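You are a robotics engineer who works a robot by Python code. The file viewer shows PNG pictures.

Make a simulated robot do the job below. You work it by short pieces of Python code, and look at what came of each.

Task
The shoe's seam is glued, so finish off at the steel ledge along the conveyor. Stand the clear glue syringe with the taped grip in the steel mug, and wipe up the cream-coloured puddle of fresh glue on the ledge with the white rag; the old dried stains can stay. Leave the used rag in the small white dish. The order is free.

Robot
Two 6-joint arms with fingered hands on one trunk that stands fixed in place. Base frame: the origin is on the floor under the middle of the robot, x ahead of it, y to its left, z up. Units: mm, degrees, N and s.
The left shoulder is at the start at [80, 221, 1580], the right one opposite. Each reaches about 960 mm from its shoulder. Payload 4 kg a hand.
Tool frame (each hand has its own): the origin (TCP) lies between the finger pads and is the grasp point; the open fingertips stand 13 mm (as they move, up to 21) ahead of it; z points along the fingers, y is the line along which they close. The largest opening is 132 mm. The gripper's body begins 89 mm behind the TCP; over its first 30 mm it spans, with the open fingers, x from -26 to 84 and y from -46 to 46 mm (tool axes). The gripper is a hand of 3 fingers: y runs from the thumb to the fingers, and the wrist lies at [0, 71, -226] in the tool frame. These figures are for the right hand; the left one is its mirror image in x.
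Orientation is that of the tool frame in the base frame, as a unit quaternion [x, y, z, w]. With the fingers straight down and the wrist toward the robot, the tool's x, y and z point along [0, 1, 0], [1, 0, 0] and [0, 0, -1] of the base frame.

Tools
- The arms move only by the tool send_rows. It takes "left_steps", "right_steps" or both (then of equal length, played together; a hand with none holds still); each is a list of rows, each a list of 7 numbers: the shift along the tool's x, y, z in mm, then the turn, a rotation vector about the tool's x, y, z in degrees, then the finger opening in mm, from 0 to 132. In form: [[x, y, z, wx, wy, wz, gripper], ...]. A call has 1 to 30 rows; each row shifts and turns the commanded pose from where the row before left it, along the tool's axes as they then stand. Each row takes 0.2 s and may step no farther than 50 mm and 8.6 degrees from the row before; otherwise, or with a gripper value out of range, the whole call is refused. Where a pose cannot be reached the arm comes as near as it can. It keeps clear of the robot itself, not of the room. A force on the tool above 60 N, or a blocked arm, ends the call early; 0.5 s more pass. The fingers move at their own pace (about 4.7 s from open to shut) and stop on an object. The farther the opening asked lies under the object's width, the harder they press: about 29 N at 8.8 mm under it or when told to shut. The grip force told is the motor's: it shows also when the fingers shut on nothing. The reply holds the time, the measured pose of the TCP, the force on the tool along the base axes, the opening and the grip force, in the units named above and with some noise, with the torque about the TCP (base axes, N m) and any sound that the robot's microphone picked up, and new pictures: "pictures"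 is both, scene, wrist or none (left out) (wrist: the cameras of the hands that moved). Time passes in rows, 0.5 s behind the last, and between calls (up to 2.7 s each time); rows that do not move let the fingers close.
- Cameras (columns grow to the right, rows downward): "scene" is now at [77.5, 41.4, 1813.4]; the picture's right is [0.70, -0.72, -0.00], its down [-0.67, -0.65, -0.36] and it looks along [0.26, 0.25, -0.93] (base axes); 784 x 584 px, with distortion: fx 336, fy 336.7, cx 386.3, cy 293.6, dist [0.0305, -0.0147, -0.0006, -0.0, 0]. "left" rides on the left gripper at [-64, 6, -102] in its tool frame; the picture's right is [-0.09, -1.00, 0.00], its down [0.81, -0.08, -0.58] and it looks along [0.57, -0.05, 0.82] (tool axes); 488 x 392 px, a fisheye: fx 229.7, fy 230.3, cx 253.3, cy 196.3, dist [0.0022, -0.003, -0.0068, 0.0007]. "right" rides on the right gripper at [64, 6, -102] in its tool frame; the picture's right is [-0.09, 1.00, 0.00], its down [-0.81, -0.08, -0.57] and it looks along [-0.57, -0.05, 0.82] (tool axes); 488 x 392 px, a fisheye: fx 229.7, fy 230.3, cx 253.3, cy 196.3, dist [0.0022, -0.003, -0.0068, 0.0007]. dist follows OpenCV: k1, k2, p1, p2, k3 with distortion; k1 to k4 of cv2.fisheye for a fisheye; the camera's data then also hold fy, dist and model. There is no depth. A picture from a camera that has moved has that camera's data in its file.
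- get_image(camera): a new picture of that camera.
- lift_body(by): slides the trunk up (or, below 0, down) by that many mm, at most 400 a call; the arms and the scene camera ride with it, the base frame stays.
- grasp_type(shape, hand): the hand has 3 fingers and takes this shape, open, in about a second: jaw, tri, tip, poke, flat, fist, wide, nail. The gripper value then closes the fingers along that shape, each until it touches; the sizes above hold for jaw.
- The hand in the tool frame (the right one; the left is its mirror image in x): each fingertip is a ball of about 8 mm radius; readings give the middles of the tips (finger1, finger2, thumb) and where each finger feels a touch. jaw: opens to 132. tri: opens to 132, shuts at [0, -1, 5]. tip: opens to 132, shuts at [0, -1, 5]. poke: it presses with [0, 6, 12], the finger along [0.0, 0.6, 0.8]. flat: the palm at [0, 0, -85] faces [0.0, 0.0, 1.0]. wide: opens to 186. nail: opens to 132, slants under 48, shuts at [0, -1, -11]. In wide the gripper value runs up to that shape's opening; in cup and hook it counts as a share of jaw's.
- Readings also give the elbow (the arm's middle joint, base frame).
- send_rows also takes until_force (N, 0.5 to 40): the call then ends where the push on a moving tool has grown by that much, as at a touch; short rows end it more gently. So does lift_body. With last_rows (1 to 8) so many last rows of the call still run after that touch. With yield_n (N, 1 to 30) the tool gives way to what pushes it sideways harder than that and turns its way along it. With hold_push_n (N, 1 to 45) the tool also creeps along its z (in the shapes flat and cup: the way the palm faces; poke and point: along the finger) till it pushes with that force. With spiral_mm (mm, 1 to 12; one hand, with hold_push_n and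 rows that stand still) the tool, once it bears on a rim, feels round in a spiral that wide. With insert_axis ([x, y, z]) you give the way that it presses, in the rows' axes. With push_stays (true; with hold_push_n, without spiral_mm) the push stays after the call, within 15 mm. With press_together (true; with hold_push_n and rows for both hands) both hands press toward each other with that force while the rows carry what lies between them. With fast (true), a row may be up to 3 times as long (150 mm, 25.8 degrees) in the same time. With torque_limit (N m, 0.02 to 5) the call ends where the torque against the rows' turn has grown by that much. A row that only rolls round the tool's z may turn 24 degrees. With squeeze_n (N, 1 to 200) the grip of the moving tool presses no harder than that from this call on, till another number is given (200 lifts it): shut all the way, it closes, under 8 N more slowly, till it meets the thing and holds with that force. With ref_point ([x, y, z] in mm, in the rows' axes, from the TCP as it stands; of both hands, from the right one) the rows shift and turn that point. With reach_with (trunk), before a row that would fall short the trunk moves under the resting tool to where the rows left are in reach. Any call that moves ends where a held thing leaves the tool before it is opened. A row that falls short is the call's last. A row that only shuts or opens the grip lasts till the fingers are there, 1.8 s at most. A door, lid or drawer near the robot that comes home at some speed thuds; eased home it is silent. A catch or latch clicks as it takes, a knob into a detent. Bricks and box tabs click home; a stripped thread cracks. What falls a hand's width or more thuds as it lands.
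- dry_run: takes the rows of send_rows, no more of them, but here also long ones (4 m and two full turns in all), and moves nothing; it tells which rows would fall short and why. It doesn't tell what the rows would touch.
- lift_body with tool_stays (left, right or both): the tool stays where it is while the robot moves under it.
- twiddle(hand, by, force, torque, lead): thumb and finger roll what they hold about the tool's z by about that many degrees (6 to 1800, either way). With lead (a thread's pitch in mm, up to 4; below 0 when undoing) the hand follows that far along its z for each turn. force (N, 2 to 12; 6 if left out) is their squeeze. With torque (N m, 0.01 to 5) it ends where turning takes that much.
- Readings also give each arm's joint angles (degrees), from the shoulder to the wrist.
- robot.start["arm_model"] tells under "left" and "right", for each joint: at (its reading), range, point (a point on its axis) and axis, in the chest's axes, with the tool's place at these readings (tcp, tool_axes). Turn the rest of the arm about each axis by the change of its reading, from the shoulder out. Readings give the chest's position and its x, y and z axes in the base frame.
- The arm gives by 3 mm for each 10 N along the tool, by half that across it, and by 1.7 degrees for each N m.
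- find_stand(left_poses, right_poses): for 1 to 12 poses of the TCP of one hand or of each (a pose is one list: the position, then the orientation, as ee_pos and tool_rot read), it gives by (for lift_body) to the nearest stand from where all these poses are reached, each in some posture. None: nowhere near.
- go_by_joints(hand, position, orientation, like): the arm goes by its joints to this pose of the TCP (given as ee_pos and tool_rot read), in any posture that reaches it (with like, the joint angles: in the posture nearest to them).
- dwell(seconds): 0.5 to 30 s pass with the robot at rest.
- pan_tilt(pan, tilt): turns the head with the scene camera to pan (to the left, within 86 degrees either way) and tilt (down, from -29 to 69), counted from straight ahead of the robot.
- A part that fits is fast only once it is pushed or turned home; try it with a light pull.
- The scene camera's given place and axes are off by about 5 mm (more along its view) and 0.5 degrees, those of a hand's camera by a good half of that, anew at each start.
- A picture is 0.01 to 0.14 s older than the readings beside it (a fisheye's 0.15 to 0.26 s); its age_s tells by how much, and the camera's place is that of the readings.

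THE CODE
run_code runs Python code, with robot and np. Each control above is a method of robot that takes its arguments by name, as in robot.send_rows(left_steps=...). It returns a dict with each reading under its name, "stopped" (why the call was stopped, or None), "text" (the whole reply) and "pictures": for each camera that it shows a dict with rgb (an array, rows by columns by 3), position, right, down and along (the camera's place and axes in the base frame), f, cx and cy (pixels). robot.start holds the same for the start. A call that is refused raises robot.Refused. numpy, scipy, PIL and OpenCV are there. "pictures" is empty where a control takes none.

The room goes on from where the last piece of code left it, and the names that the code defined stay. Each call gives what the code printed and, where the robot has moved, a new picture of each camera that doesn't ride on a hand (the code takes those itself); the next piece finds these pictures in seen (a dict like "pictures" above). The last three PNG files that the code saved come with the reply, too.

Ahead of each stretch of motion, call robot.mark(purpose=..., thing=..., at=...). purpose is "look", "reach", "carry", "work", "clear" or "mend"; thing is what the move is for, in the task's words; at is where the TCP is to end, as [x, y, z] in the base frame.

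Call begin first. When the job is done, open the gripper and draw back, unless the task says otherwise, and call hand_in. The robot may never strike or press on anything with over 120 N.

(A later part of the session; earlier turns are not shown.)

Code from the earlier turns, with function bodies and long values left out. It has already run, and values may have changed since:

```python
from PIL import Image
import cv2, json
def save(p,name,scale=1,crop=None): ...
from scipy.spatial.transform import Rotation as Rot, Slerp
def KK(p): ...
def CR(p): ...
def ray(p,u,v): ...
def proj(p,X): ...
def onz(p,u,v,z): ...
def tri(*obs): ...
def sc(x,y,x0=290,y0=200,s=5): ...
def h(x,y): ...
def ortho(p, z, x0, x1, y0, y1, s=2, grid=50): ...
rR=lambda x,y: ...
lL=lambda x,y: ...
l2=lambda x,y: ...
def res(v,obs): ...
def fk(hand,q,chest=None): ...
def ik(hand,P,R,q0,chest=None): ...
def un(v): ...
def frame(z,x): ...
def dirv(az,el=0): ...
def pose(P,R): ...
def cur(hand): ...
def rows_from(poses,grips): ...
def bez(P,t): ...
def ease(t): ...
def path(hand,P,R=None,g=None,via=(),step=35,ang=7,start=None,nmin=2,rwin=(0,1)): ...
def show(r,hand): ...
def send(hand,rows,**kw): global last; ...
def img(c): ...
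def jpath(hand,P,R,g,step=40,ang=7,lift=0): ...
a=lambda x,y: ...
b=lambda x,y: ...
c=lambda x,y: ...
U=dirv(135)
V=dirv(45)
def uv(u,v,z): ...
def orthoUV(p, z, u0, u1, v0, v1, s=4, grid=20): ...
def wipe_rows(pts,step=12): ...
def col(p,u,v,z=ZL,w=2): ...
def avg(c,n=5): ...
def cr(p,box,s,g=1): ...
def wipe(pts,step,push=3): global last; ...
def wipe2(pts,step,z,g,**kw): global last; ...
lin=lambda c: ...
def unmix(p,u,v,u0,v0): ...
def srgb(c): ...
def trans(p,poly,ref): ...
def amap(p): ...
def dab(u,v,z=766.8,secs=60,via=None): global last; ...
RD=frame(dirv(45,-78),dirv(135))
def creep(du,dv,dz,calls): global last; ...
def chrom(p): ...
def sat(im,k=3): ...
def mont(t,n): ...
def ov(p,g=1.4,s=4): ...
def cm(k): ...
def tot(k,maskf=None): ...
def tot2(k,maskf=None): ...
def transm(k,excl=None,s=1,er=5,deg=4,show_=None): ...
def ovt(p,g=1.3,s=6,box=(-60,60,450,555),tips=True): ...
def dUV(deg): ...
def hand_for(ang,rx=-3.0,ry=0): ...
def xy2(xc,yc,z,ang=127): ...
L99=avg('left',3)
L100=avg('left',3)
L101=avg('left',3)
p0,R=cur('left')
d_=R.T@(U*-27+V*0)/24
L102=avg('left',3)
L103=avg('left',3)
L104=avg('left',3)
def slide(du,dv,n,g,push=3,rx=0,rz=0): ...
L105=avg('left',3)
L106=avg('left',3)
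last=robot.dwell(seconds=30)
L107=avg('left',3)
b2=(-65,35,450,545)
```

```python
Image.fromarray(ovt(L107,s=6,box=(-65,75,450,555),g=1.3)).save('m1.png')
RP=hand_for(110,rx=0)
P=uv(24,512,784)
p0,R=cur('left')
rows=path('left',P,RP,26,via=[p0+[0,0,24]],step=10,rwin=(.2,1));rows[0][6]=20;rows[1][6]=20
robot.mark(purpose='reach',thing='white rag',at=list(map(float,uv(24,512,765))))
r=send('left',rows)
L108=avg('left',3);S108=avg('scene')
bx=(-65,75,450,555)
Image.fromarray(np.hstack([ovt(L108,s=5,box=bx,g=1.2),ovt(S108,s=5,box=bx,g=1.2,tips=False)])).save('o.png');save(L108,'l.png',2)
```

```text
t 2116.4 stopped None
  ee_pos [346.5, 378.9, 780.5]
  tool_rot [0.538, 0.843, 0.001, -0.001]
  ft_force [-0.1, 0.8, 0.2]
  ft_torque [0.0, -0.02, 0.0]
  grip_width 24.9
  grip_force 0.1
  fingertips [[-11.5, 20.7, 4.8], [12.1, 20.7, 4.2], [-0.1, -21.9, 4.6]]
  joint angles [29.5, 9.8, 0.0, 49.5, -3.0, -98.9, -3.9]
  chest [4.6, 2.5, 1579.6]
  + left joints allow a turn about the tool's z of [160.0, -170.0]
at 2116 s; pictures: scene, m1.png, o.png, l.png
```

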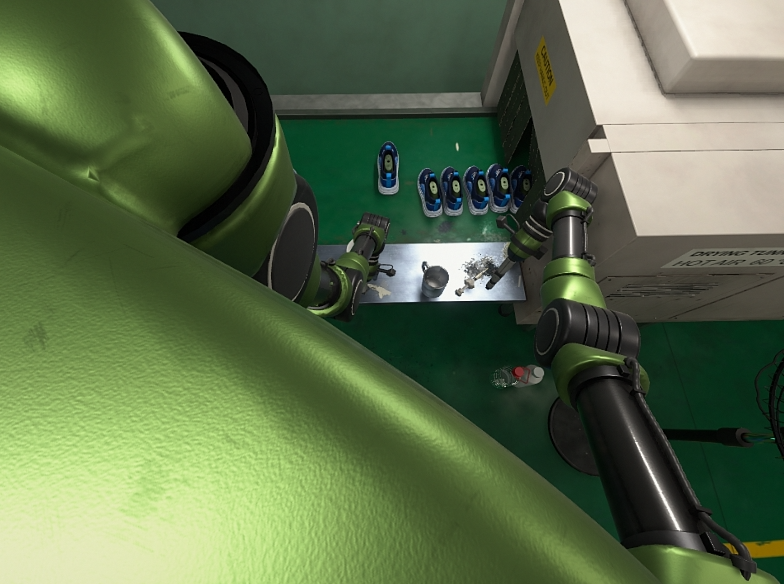

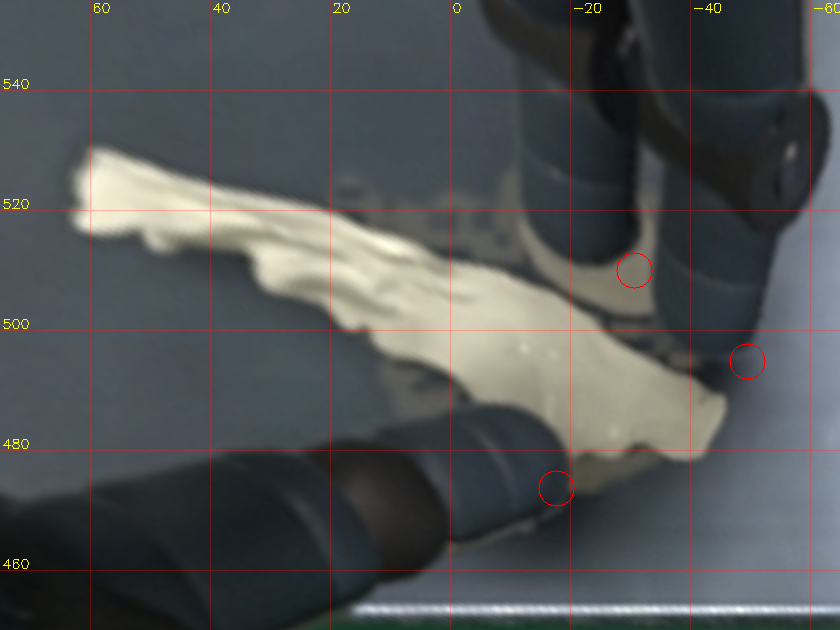

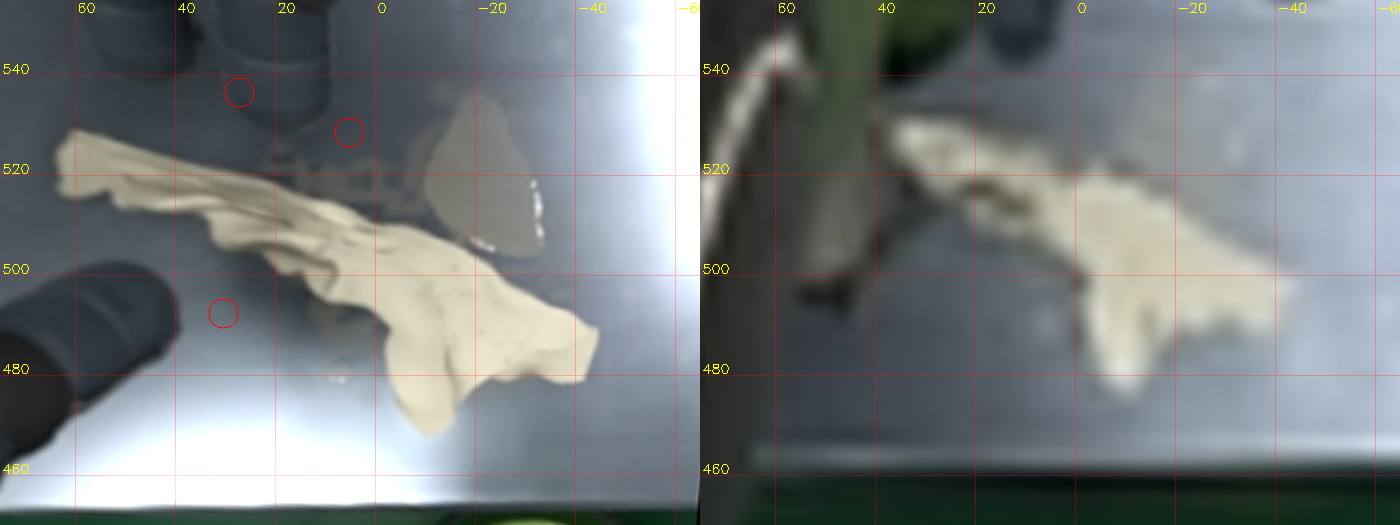

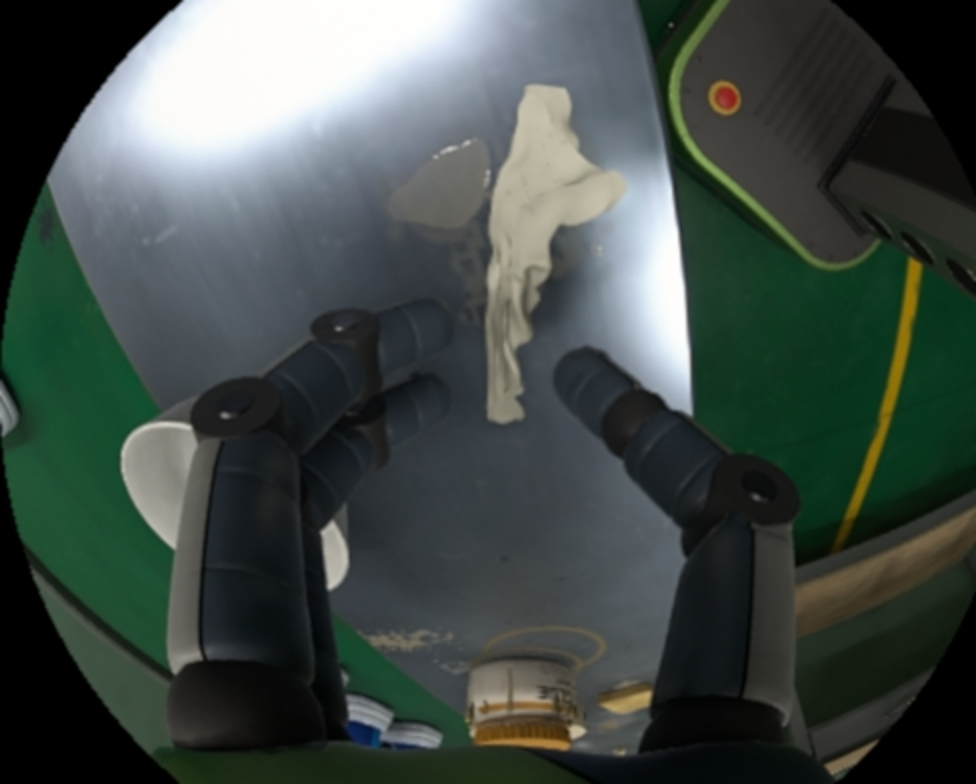

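```python
P=uv(33,516,765.3)
r=send('left',path('left',P,RP,18,via=[uv(33,516,776)],step=6))
r=send('left',[[0,0,0,0,0,0,0]]*6,hold_push_n=2,squeeze_n=6)
L109=avg('left',3)
p0,R=cur('left')
P=uv(0,545,868)
robot.mark(purpose='work',thing='puddle of fresh glue',at=list(map(float,P)))
r=send('left',path('left',P,RD,0,via=[p0+[0,0,45],uv(0,500,845),uv(-15,505,868)],step=14,rwin=(.3,1)))
L110=avg('left',3);S110=avg('scene')
Image.fromarray(np.hstack([ovt(L109,s=5,box=bx,g=1.2,tips=False),ovt(L110,s=5,box=bx,g=1.2,tips=False)])).save('o.png');save(L110,'l.png',2)
Image.fromarray(np.hstack([cm(k) for k in ('S47','S83','S108','S110')])).save('m1.png')
```

```text
t 2117.6 stopped None
  ee_pos [341.0, 387.7, 766.1]
  tool_rot [0.537, 0.844, 0.001, -0.002]
  ft_force [0.5, 0.3, 0.4]
  ft_torque [-0.01, 0.03, 0.0]
  grip_width 18.8
  grip_force 0.1
  fingertips [[-12.0, 17.0, 5.6], [12.1, 16.6, 5.6], [-0.7, -18.1, 4.1]]
  joint angles [31.1, 12.6, 0.0, 42.4, -4.0, -94.5, -4.9]
  chest [4.7, 2.4, 1579.6]
  + left joints allow a turn about the tool's z of [160.0, -170.0]
t 2119.5 stopped None
  ee_pos [341.9, 388.1, 766.1]
  tool_rot [0.537, 0.844, 0.002, 0.0]
  ft_force [0.1, 1.5, 1.8]
  ft_torque [-0.03, -0.04, 0.01]
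  grip_width 0.0
  grip_force 6.4
  fingertips [[-12.8, 2.4, 6.3], [12.6, 3.0, 5.9], [0.0, -3.5, 5.0]]
  joint angles [31.1, 12.8, 0.0, 41.7, -4.0, -94.1, -4.9]
  chest [4.5, 2.2, 1579.6]
  + left_mean force [0.05, 0.17, 1.11]
  + right_mean force [0.3, 0.03, -0.14]
  + left joints allow a turn about the tool's z of [160.0, -170.0]
t 2122.6 stopped None
  ee_pos [385.5, 385.7, 867.6]
  tool_rot [0.381, 0.919, 0.096, 0.042]
  ft_force [-0.1, 0.3, -0.6]
  ft_torque [-0.04, 0.02, -0.03]
  grip_width 0.0
  grip_force 3.4
  fingertips [[-12.4, 4.1, 5.1], [12.3, 3.6, 4.3], [-1.0, -5.1, 4.4]]
  joint angles [29.5, -0.3, 0.0, 79.9, 7.7, -106.5, 15.8]
  chest [4.4, 2.3, 1579.6]
  + left joints allow a turn about the tool's z of [190.0, -150.0]
at 2123 s; pictures: scene, o.png, l.png, m1.png
```

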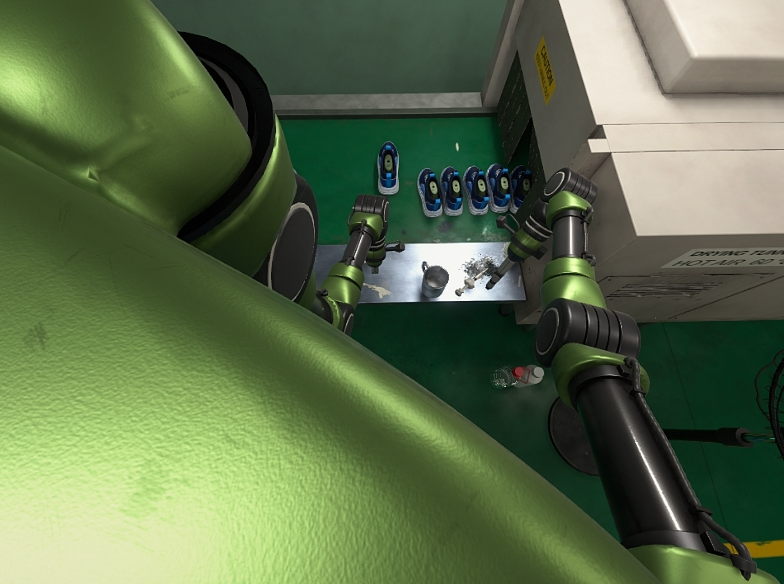

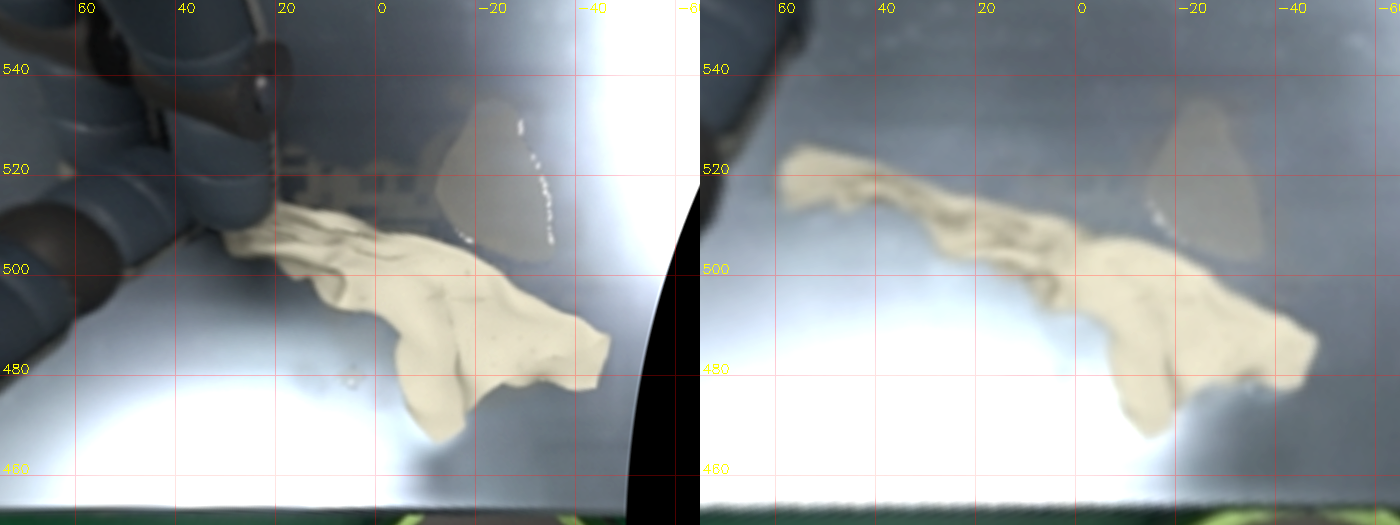

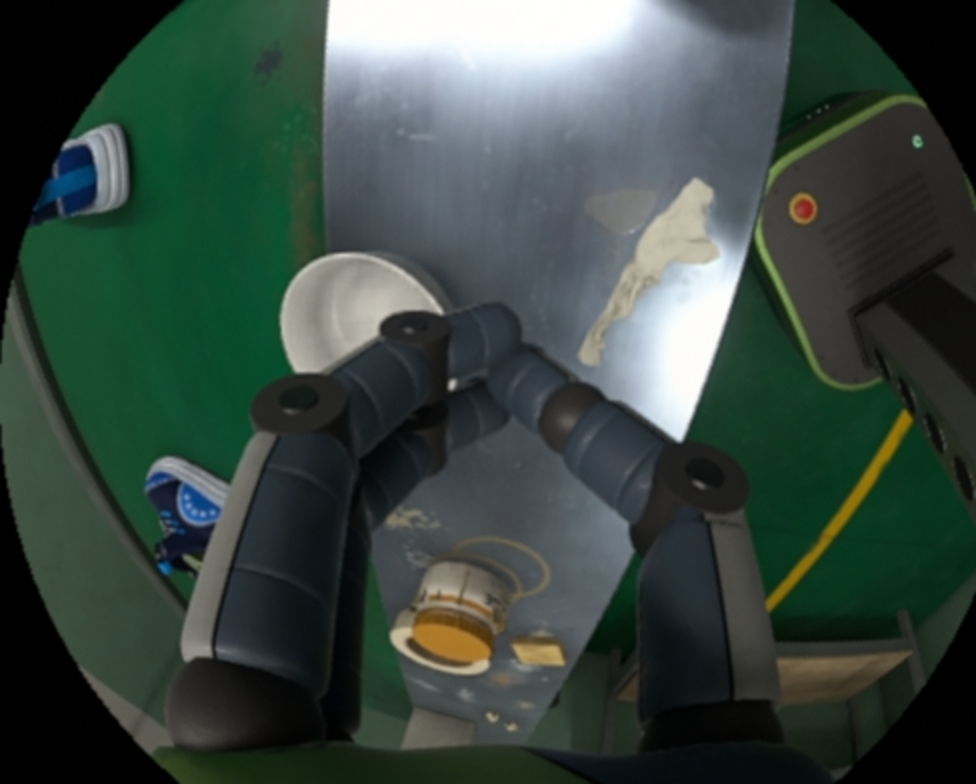

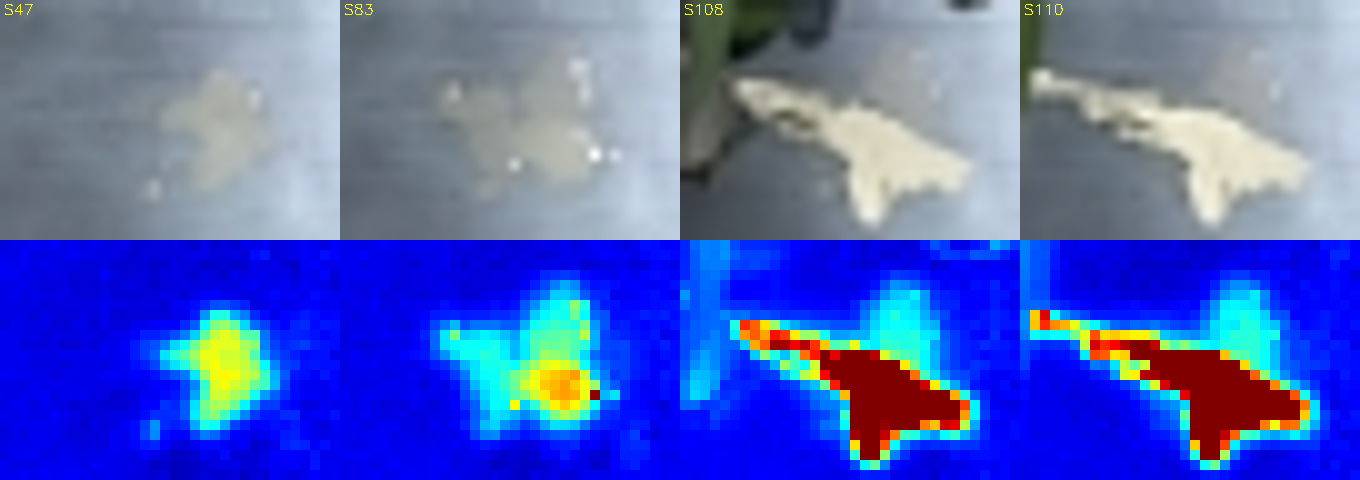

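```python
for k in ('L33','L34','L53','L66','L67','L109'):
    print(k,np.round(globals()[k]['position'][2]-102,1))
tiles=[]
for k in ('L33','L34','L61','L66','L67','L109'):
    im=cr(globals()[k],(195,105,345,255),3,1.4).copy();cv2.putText(im,k,(3,14),0,.5,(255,255,0),1);tiles.append(im)
Image.fromarray(mont(tiles,3)).save('m1.png')
```

```text
L33 765.5
L34 765.8
L53 789.3
L66 765.8
L67 765.8
L109 766.0
at 2123 s; pictures: m1.png
```

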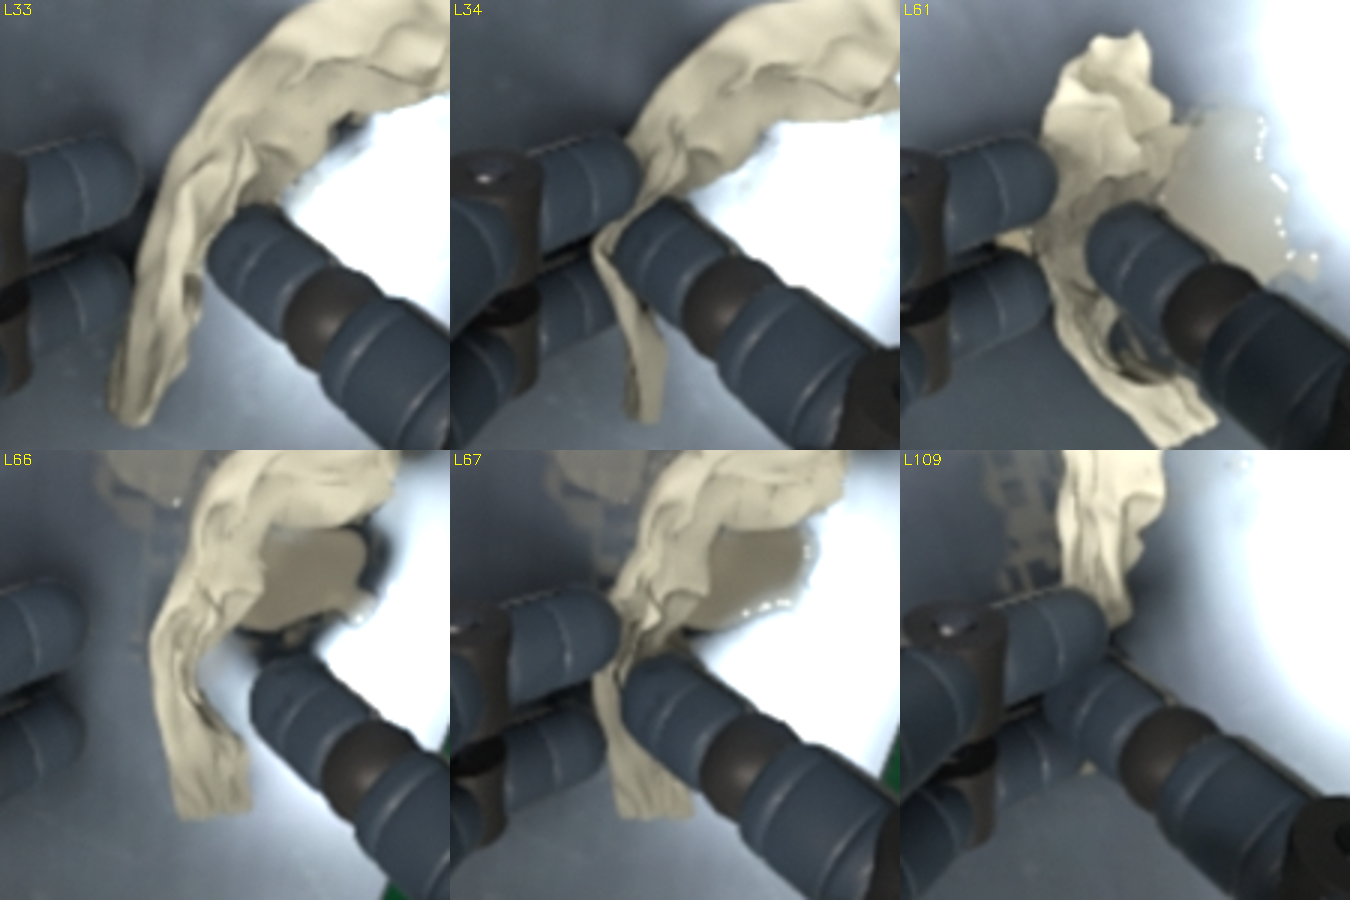

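```python
RP=hand_for(105,rx=-2)
P=uv(12,505,766)
p0,R=cur('left')
robot.mark(purpose='mend',thing='white rag',at=list(map(float,P)))
r=send('left',path('left',P,RP,20,via=[uv(12,505,830)],step=18,rwin=(0,.8)))
L111=avg('left',2)
r=send('left',[[0,0,0,0,0,0,20]]*2+[[0,0,0,0,0,0,0]]*8,hold_push_n=5,squeeze_n=10)
L112=avg('left',3)
Image.fromarray(np.hstack([cr(q,(180,60,360,240),4,1.4) for q in (L111,L112)])).save('m1.png')
```

```text
t 2124.9 stopped None
  ee_pos [349.1, 364.1, 765.9]
  tool_rot [0.499, 0.867, 0.016, 0.005]
  ft_force [0.1, -0.6, 0.5]
  ft_torque [-0.01, 0.02, 0.0]
  grip_width 21.6
  grip_force 0.1
  fingertips [[-12.6, 18.1, 4.8], [12.2, 17.8, 4.8], [-0.5, -19.2, 3.8]]
  joint angles [28.3, 10.0, 0.0, 46.3, 0.8, -94.1, 1.8]
  chest [4.6, 2.3, 1579.6]
  + left joints allow a turn about the tool's z of [170.0, -160.0]
t 2128.9 stopped None
  ee_pos [349.9, 366.0, 764.9]
  tool_rot [0.499, 0.867, 0.016, 0.006]
  ft_force [0.5, 1.8, 6.0]
  ft_torque [-0.02, 0.0, 0.0]
  grip_width 0.2
  grip_force 9.3
  fingertips [[-11.5, 0.9, 5.7], [11.5, 0.8, 6.4], [-0.3, -5.1, 4.0]]
  joint angles [28.3, 10.3, 0.0, 45.5, 0.9, -93.7, 1.8]
  chest [4.1, 1.9, 1580.3]
  + left_mean force [-0.4, 0.05, 4.49]
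  + right_mean force [-0.08, -0.08, 0.0]
  + left joints allow a turn about the tool's z of [170.0, -160.0]
at 2129 s; pictures: scene, m1.png
```

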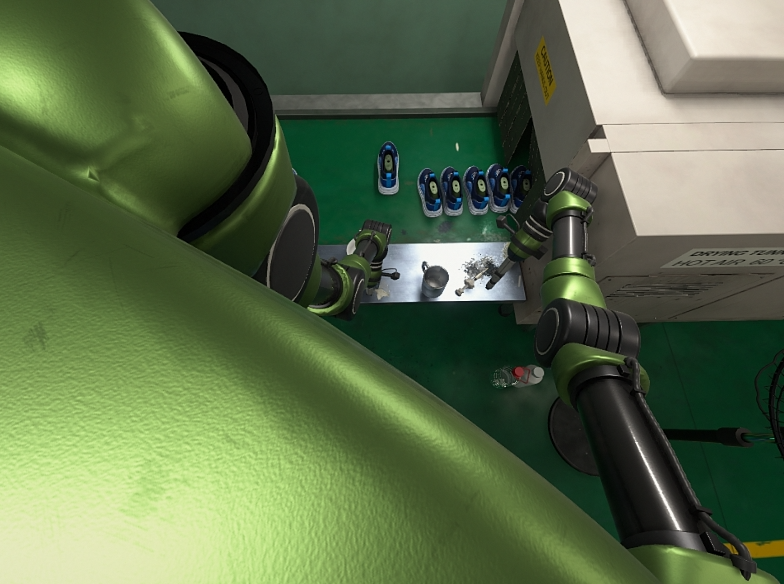

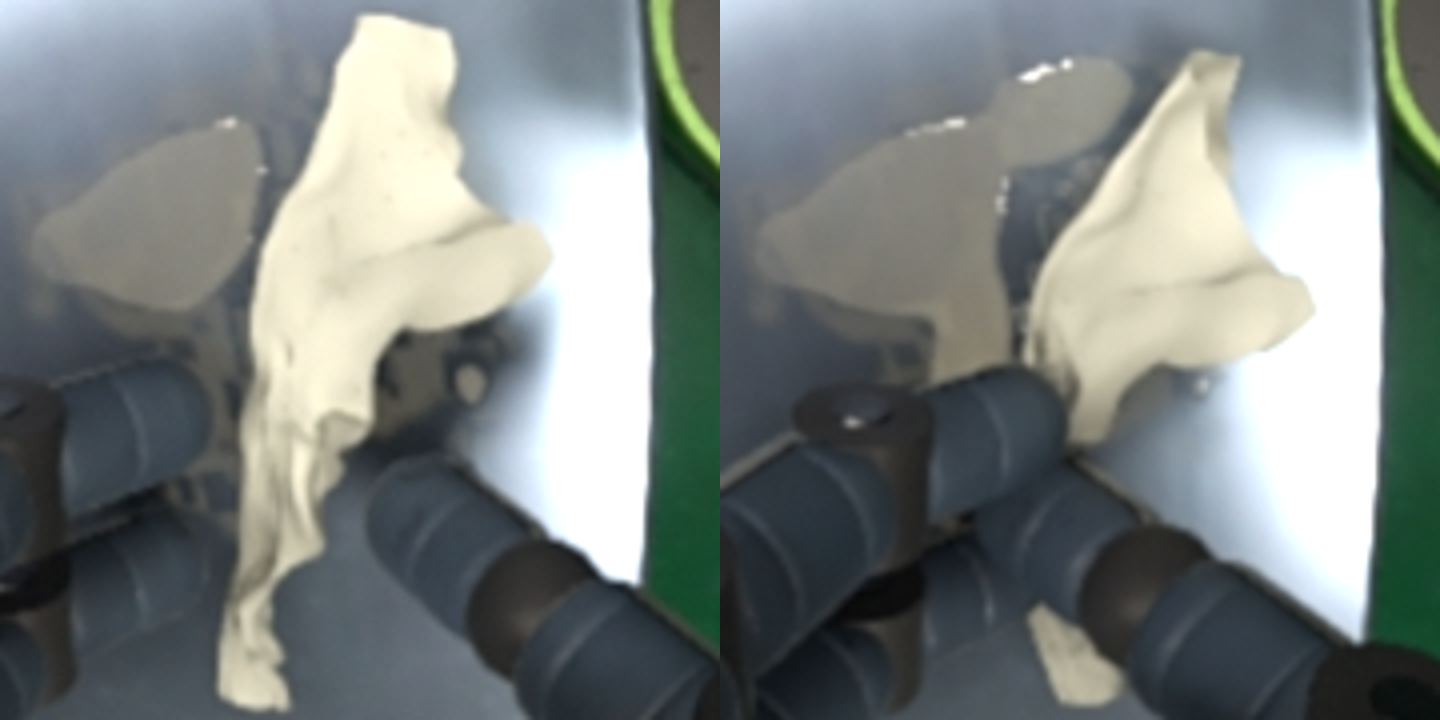

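```python
robot.mark(purpose='carry',thing='used white rag',at=list(map(float,uv(46,641,798))))
r=send('left',[[0,0,-3,0,0,0,0],[0,0,-6,0,0,0,0],[0,0,-8,0,0,0,0],[0,0,-8,0,0,0,0]])
L113=avg('left',3)
Image.fromarray(np.hstack([cr(q,(180,60,360,240),4,1.4) for q in (L112,L113)])).save('m1.png')
```

```text
t 2130.3 stopped None
  ee_pos [349.8, 365.2, 788.2]
  tool_rot [0.499, 0.867, 0.016, 0.006]
  ft_force [-0.4, -0.2, 0.2]
  ft_torque [0.04, 0.03, 0.01]
  grip_width 0.2
  grip_force 3.1
  fingertips [[-12.2, 3.9, 5.8], [11.3, 3.8, 6.0], [-0.1, -5.3, 5.1]]
  joint angles [28.3, 6.6, 0.0, 55.4, 0.9, -99.8, 1.9]
  chest [4.6, 2.2, 1580.3]
  + left joints allow a turn about the tool's z of [170.0, -160.0]
at 2130 s; pictures: scene, m1.png
```

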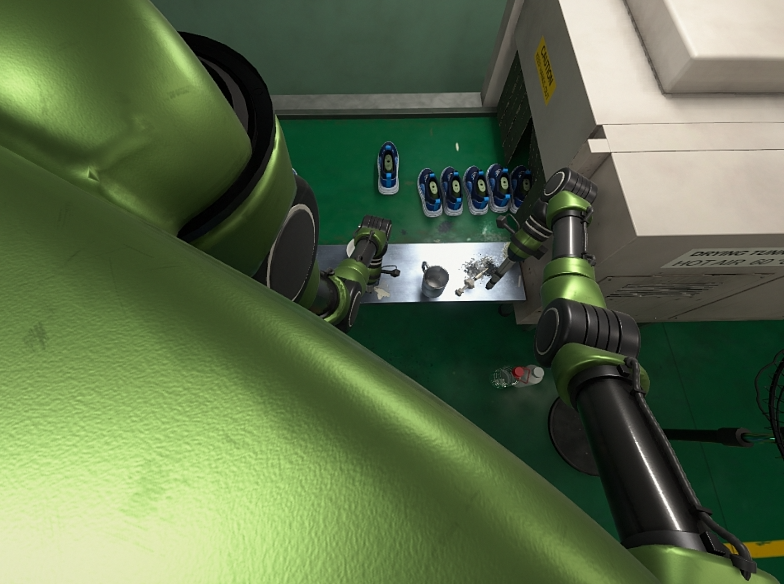

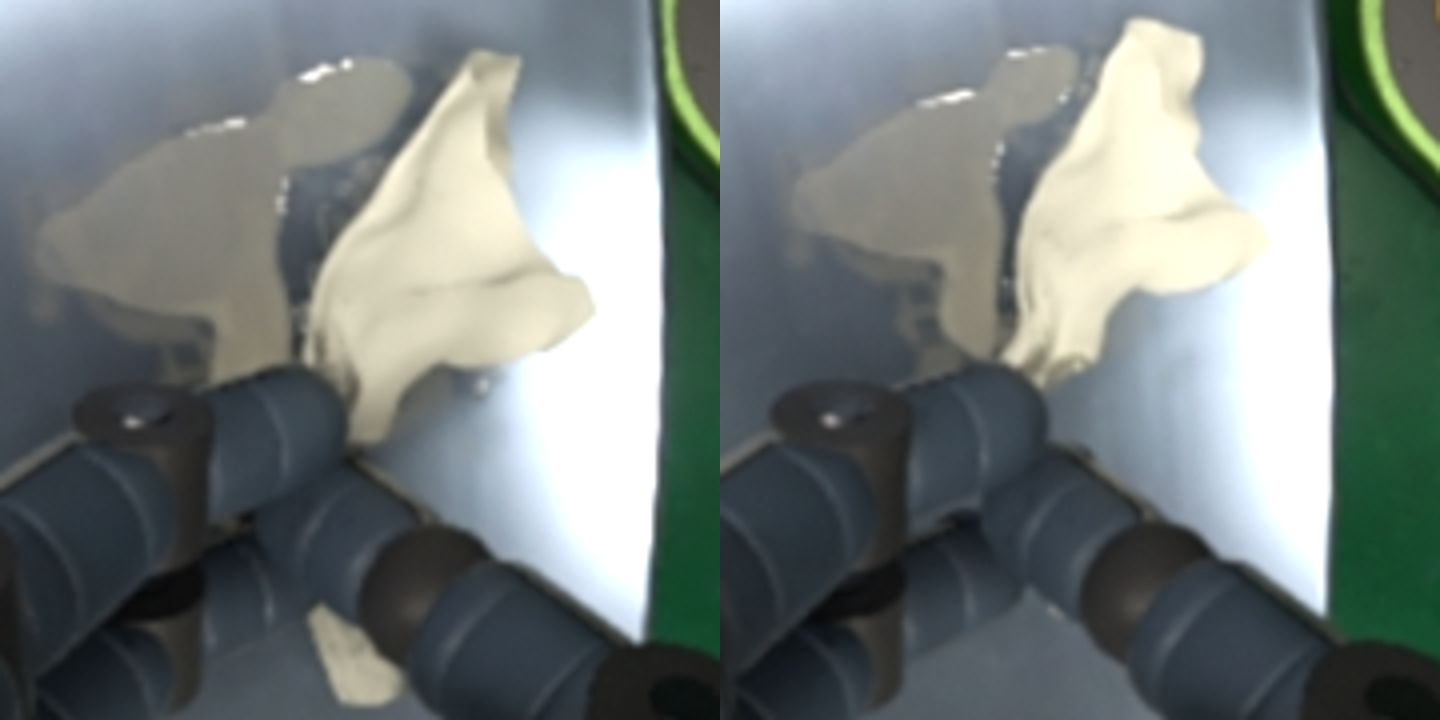

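```python
S113=avg('scene')
bx=(-60,60,450,545)
Image.fromarray(np.hstack([ovt(L113,s=6,box=bx,g=1.2),ovt(S113,s=6,box=bx,g=1.2,tips=False)])).save('o.png')
```

```text
at 2132 s; pictures: o.png
```

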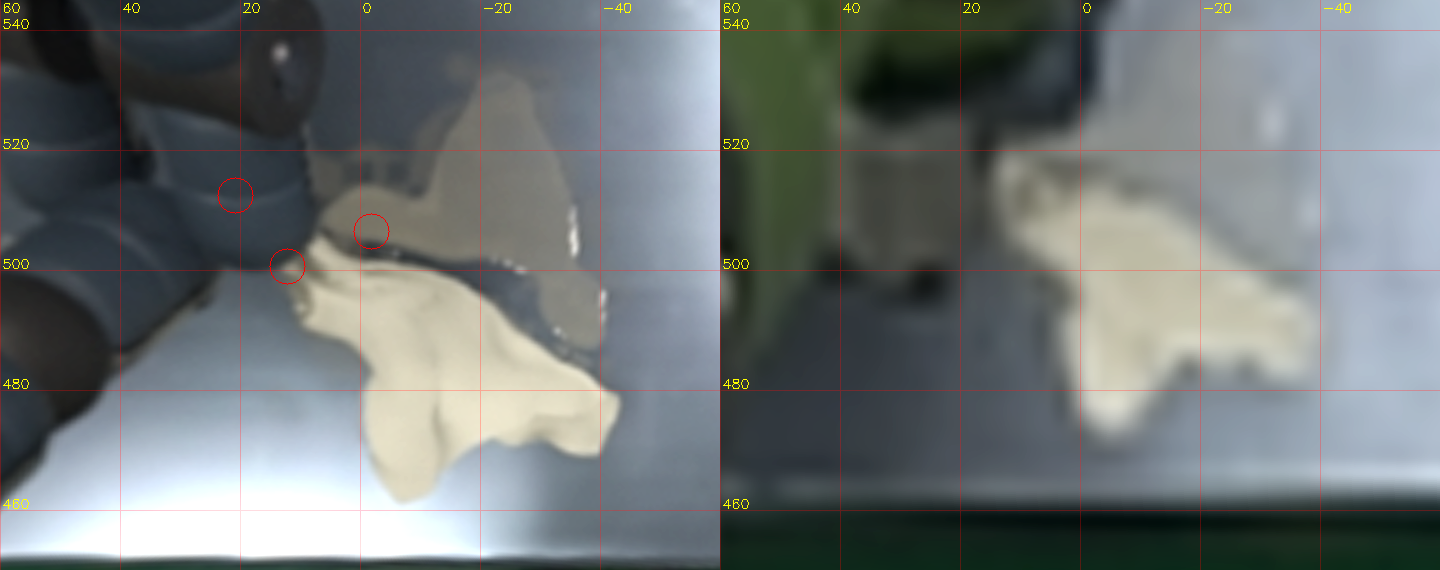

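```python
P=uv(-13,480.5,765.8)
p0,R=cur('left')
robot.mark(purpose='mend',thing='white rag',at=list(map(float,P)))
r=send('left',path('left',P,RP,18,via=[uv(-13,480.5,790)],step=8))
L114=avg('left',2)
r=send('left',[[0,0,0,0,0,0,18]]*2+[[0,0,0,0,0,0,0]]*6,hold_push_n=5,squeeze_n=6)
L115=avg('left',3)
Image.fromarray(np.hstack([cr(q,(160,80,340,260),4,1.4) for q in (L114,L115)])).save('m1.png')
```

```text
t 2134.6 stopped None
  ee_pos [346.7, 329.7, 765.0]
  tool_rot [0.498, 0.867, 0.014, 0.009]
  ft_force [0.3, 0.6, 0.8]
  ft_torque [-0.03, -0.03, -0.02]
  grip_width 19.5
  grip_force 0.1
  fingertips [[-11.7, 16.5, 4.7], [11.7, 16.5, 4.5], [0.3, -17.9, 4.6]]
  joint angles [23.7, 6.7, 0.0, 50.5, 4.1, -94.8, 5.5]
  chest [4.5, 2.0, 1580.3]
  + left joints allow a turn about the tool's z of [170.0, -160.0]
t 2137.5 stopped None
  ee_pos [348.9, 329.7, 766.4]
  tool_rot [0.498, 0.867, 0.015, 0.01]
  ft_force [0.0, 1.4, 5.0]
  ft_torque [-0.04, -0.04, 0.02]
  grip_width 0.1
  grip_force 6.3
  fingertips [[-11.1, 4.1, 7.1], [12.5, 4.2, 5.9], [0.4, -7.1, 4.7]]
  joint angles [23.6, 6.7, 0.0, 50.7, 4.1, -94.9, 5.5]
  chest [3.9, 1.7, 1580.3]
  + left_mean force [0.37, 0.06, 5.38]
  + left_touch [None, None, [0.7, -5.1, 10.9]]
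  + right_mean force [-0.12, -0.05, -0.14]
  + left joints allow a turn about the tool's z of [170.0, -160.0]
at 2138 s; pictures: scene, m1.png
```

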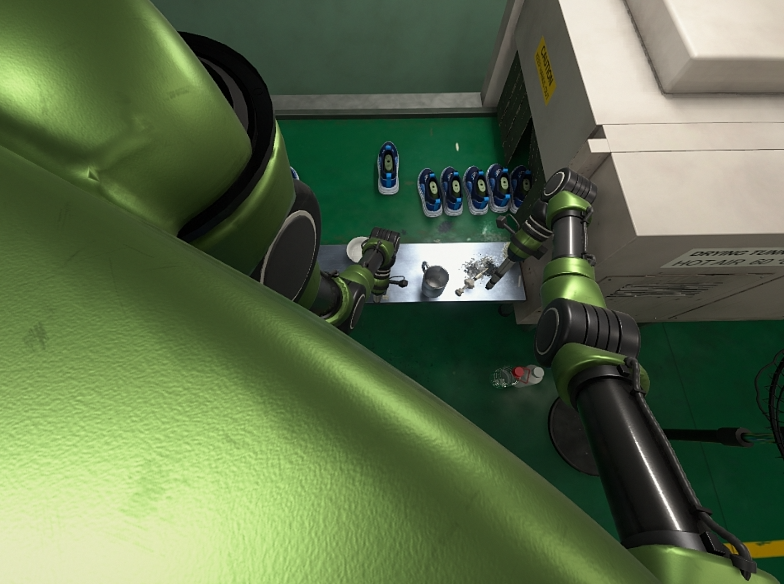

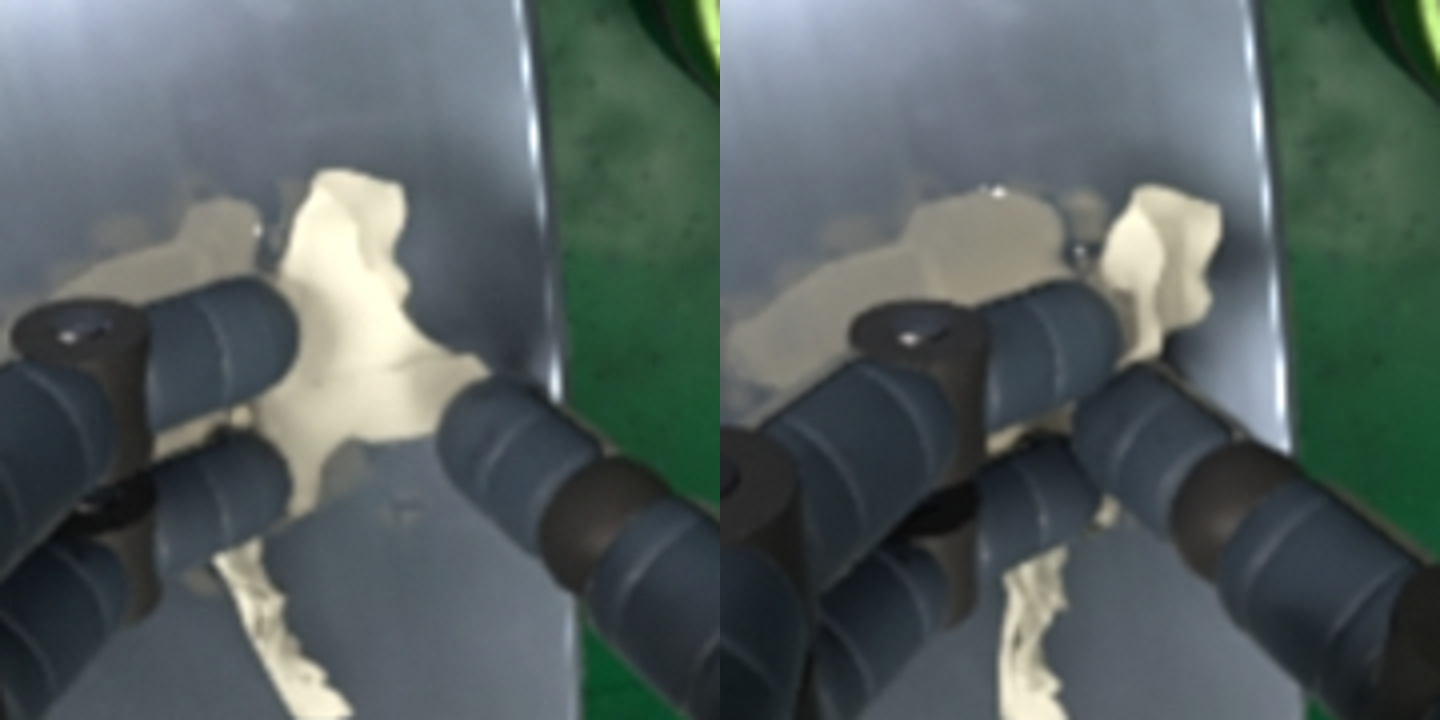

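```python
r=send('left',[[0,0,-2,0,0,0,0],[0,0,-3,0,0,0,0],[0,0,-5,0,0,0,0],[0,0,-7,0,0,0,0]])
L116=avg('left',3)
Image.fromarray(np.hstack([cr(q,(160,80,340,260),4,1.4) for q in (L115,L116)])).save('m1.png')
```

```text
t 2138.8 stopped None
  ee_pos [347.0, 328.0, 782.6]
  tool_rot [0.499, 0.867, 0.015, 0.009]
  ft_force [0.7, -0.3, 0.5]
  ft_torque [-0.01, 0.01, -0.02]
  grip_width 0.1
  grip_force 5.9
  fingertips [[-11.1, 4.1, 7.1], [12.5, 4.2, 5.9], [0.4, -7.1, 4.7]]
  joint angles [23.4, 4.2, 0.0, 57.2, 4.2, -99.0, 5.9]
  chest [4.2, 1.9, 1580.3]
  + left joints allow a turn about the tool's z of [170.0, -160.0]
at 2139 s; pictures: scene, m1.png
```

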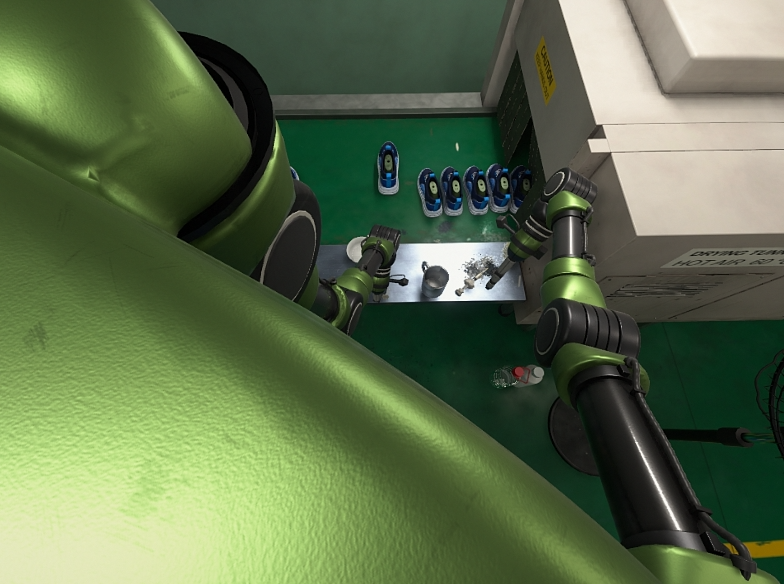

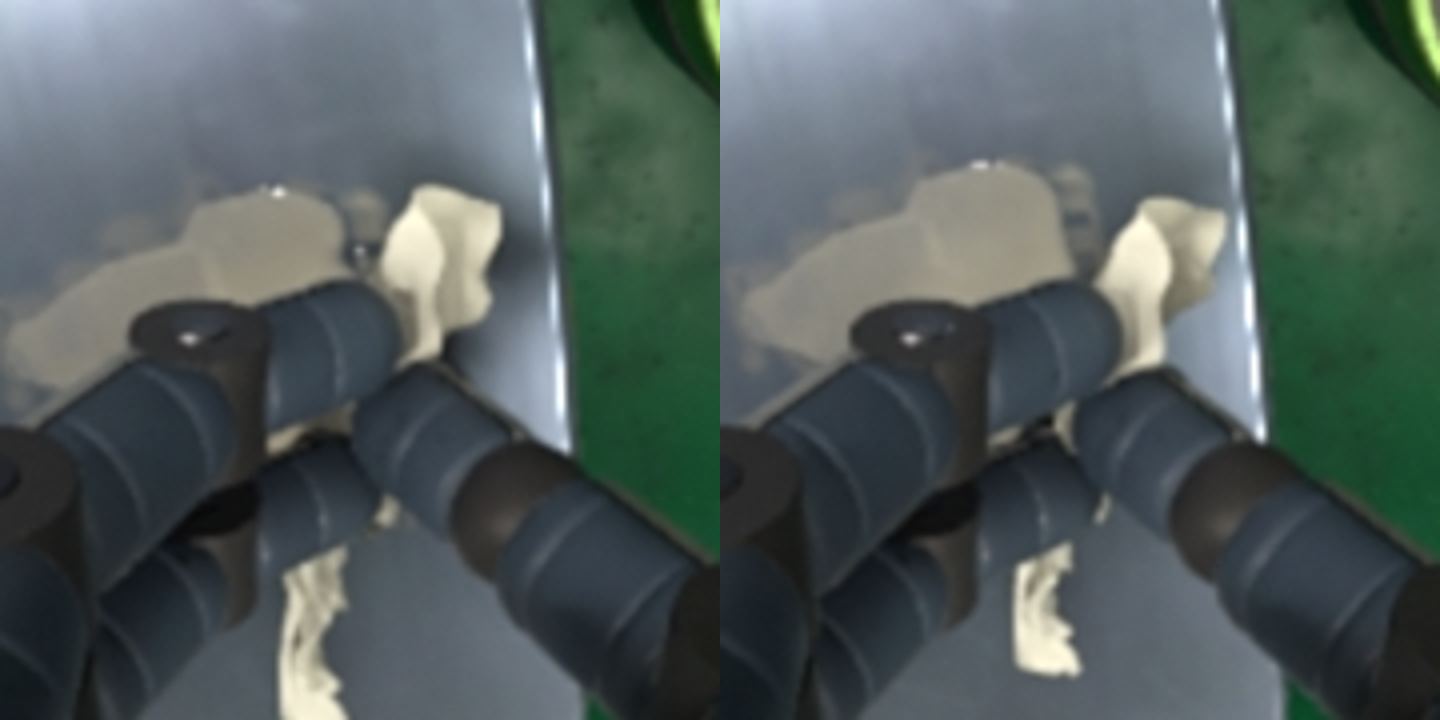

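```python
p0,R=cur('left')
P=uv(36,626,880)
rows=path('left',P,RD,0,via=[p0+[0,0,45],uv(10,495,870),uv(25,570,890)],step=14,rwin=(.2,.9))
t_=robot.dry_run(left_steps=rows)['text'];print(len(rows),t_);assert 'every row' in t_
robot.mark(purpose='carry',thing='used white rag',at=list(map(float,uv(50,632,798))))
r=send('left',rows)
L117=avg('left',3);S117=avg('scene',8)
save(L117,'l.png',2)
Image.fromarray(np.hstack([cm(k) for k in ('S0','S47','S83','S117')])).save('m1.png');print(tot2('S117'),tot2('S83'),tot2('S47'))
Image.fromarray(cr(S117,(335,225,405,305),10,1.2)).save('c.png')
```

```text
20 every row is in reach
left fingertips at the last pose, as now bent (base frame): [[430.0, 465.0, 873.0], [413.0, 482.0, 874.0], [414.0, 465.0, 872.0]]
t 2143.2 stopped None
  ee_pos [417.9, 469.2, 878.6]
  tool_rot [0.383, 0.918, 0.093, 0.04]
  ft_force [-0.4, 0.5, -0.1]
  ft_torque [-0.01, -0.02, 0.0]
  grip_width 0.1
  grip_force 6.0
  fingertips [[-11.1, 4.1, 7.1], [12.5, 4.2, 5.9], [0.4, -7.1, 4.7]]
  joint angles [36.8, 11.3, 0.0, 67.6, 4.0, -106.7, 8.0]
  chest [4.2, 1.7, 1580.6]
  + left joints allow a turn about the tool's z of [180.0, -160.0]
[-0.001, 8.927, 0.434, 0.232, 161.0] [-0.002, 8.698, 0.459, 0.286, 152.0] [-0.002, 5.647, 0.319, 0.204, 88.0]
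at 2143 s; pictures: scene, l.png, m1.png, c.png
```

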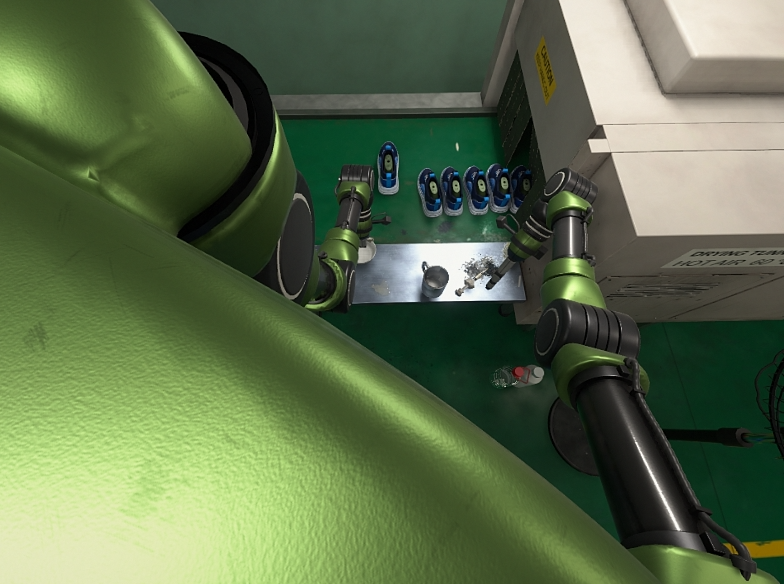

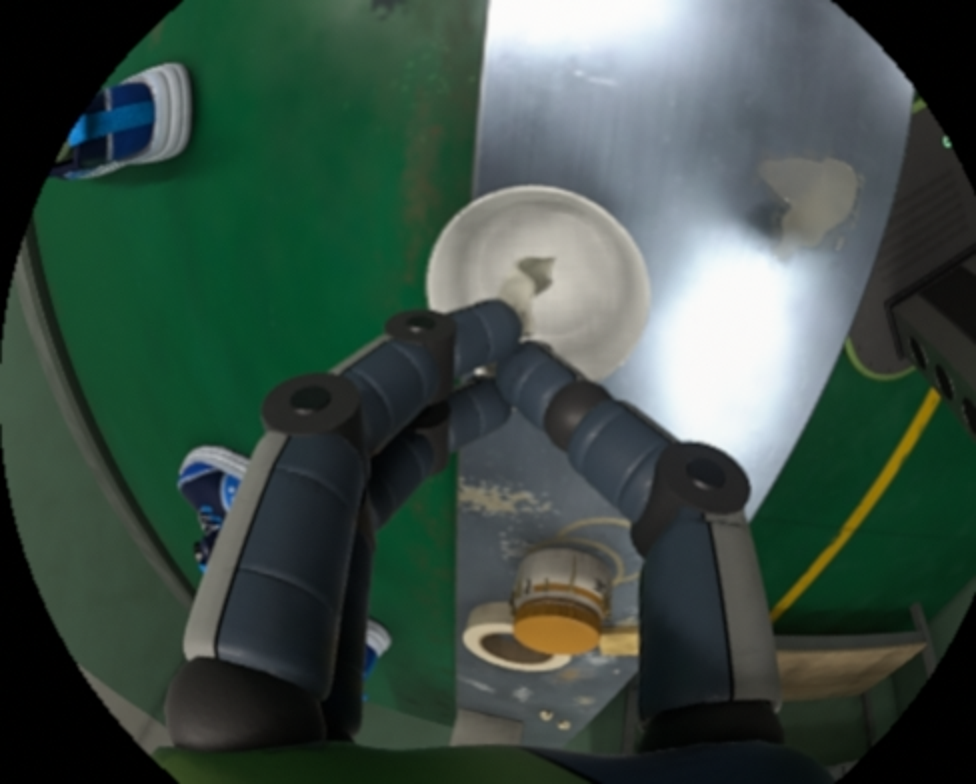

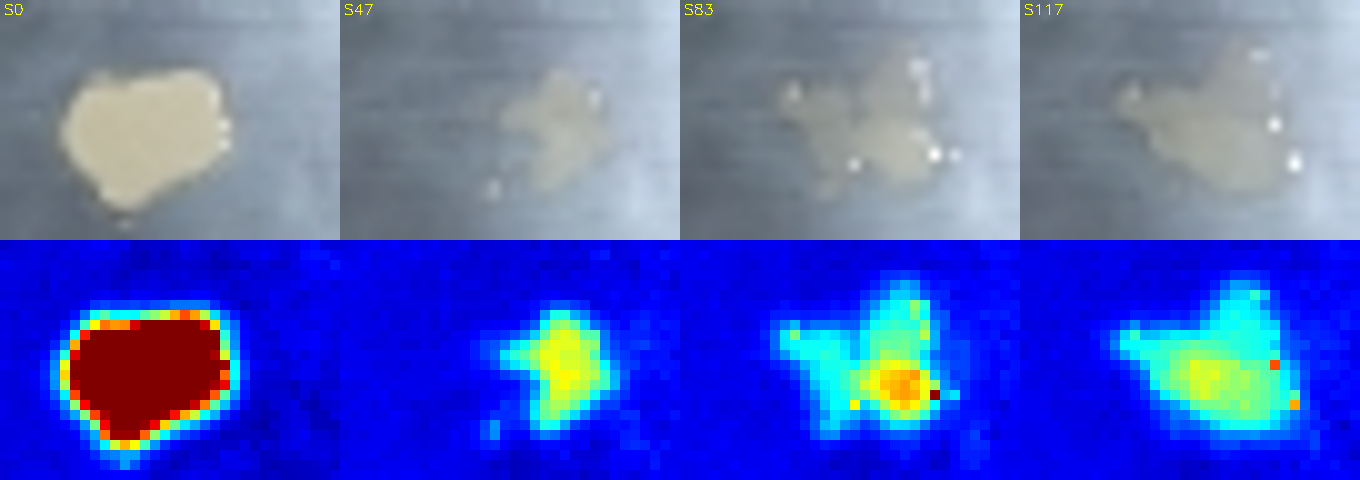

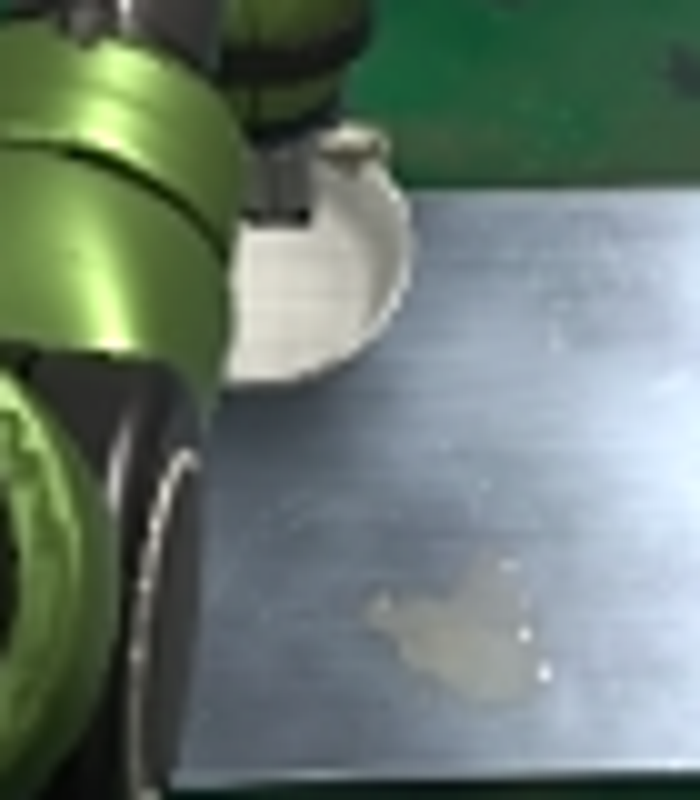

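```python
P=uv(50,631,790)
rows=path('left',P,RD,0,via=[uv(37,628,828)],step=11)
t_=robot.dry_run(left_steps=rows)['text'];print(len(rows),t_);assert 'every row' in t_
robot.mark(purpose='carry',thing='used white rag',at=list(map(float,P)))
r=send('left',rows)
L118=avg('left',4)
save(L118,'l.png',2)
```

```text
11 every row is in reach
left fingertips at the last pose, as now bent (base frame): [[423.0, 477.0, 784.0], [406.0, 494.0, 785.0], [407.0, 478.0, 784.0]]
t 2145.9 stopped None
  ee_pos [410.2, 481.8, 791.8]
  tool_rot [0.379, 0.919, 0.097, 0.04]
  ft_force [0.1, 0.4, -0.6]
  ft_torque [-0.01, -0.02, 0.01]
  grip_width 0.1
  grip_force 5.9
  fingertips [[-11.1, 4.1, 7.1], [12.5, 4.2, 5.9], [0.4, -7.1, 4.7]]
  joint angles [38.7, 21.5, 0.0, 35.9, 3.2, -84.9, 5.3]
  chest [4.3, 1.8, 1580.6]
  + left joints allow a turn about the tool's z of [170.0, -160.0]
at 2146 s; pictures: scene, l.png
```

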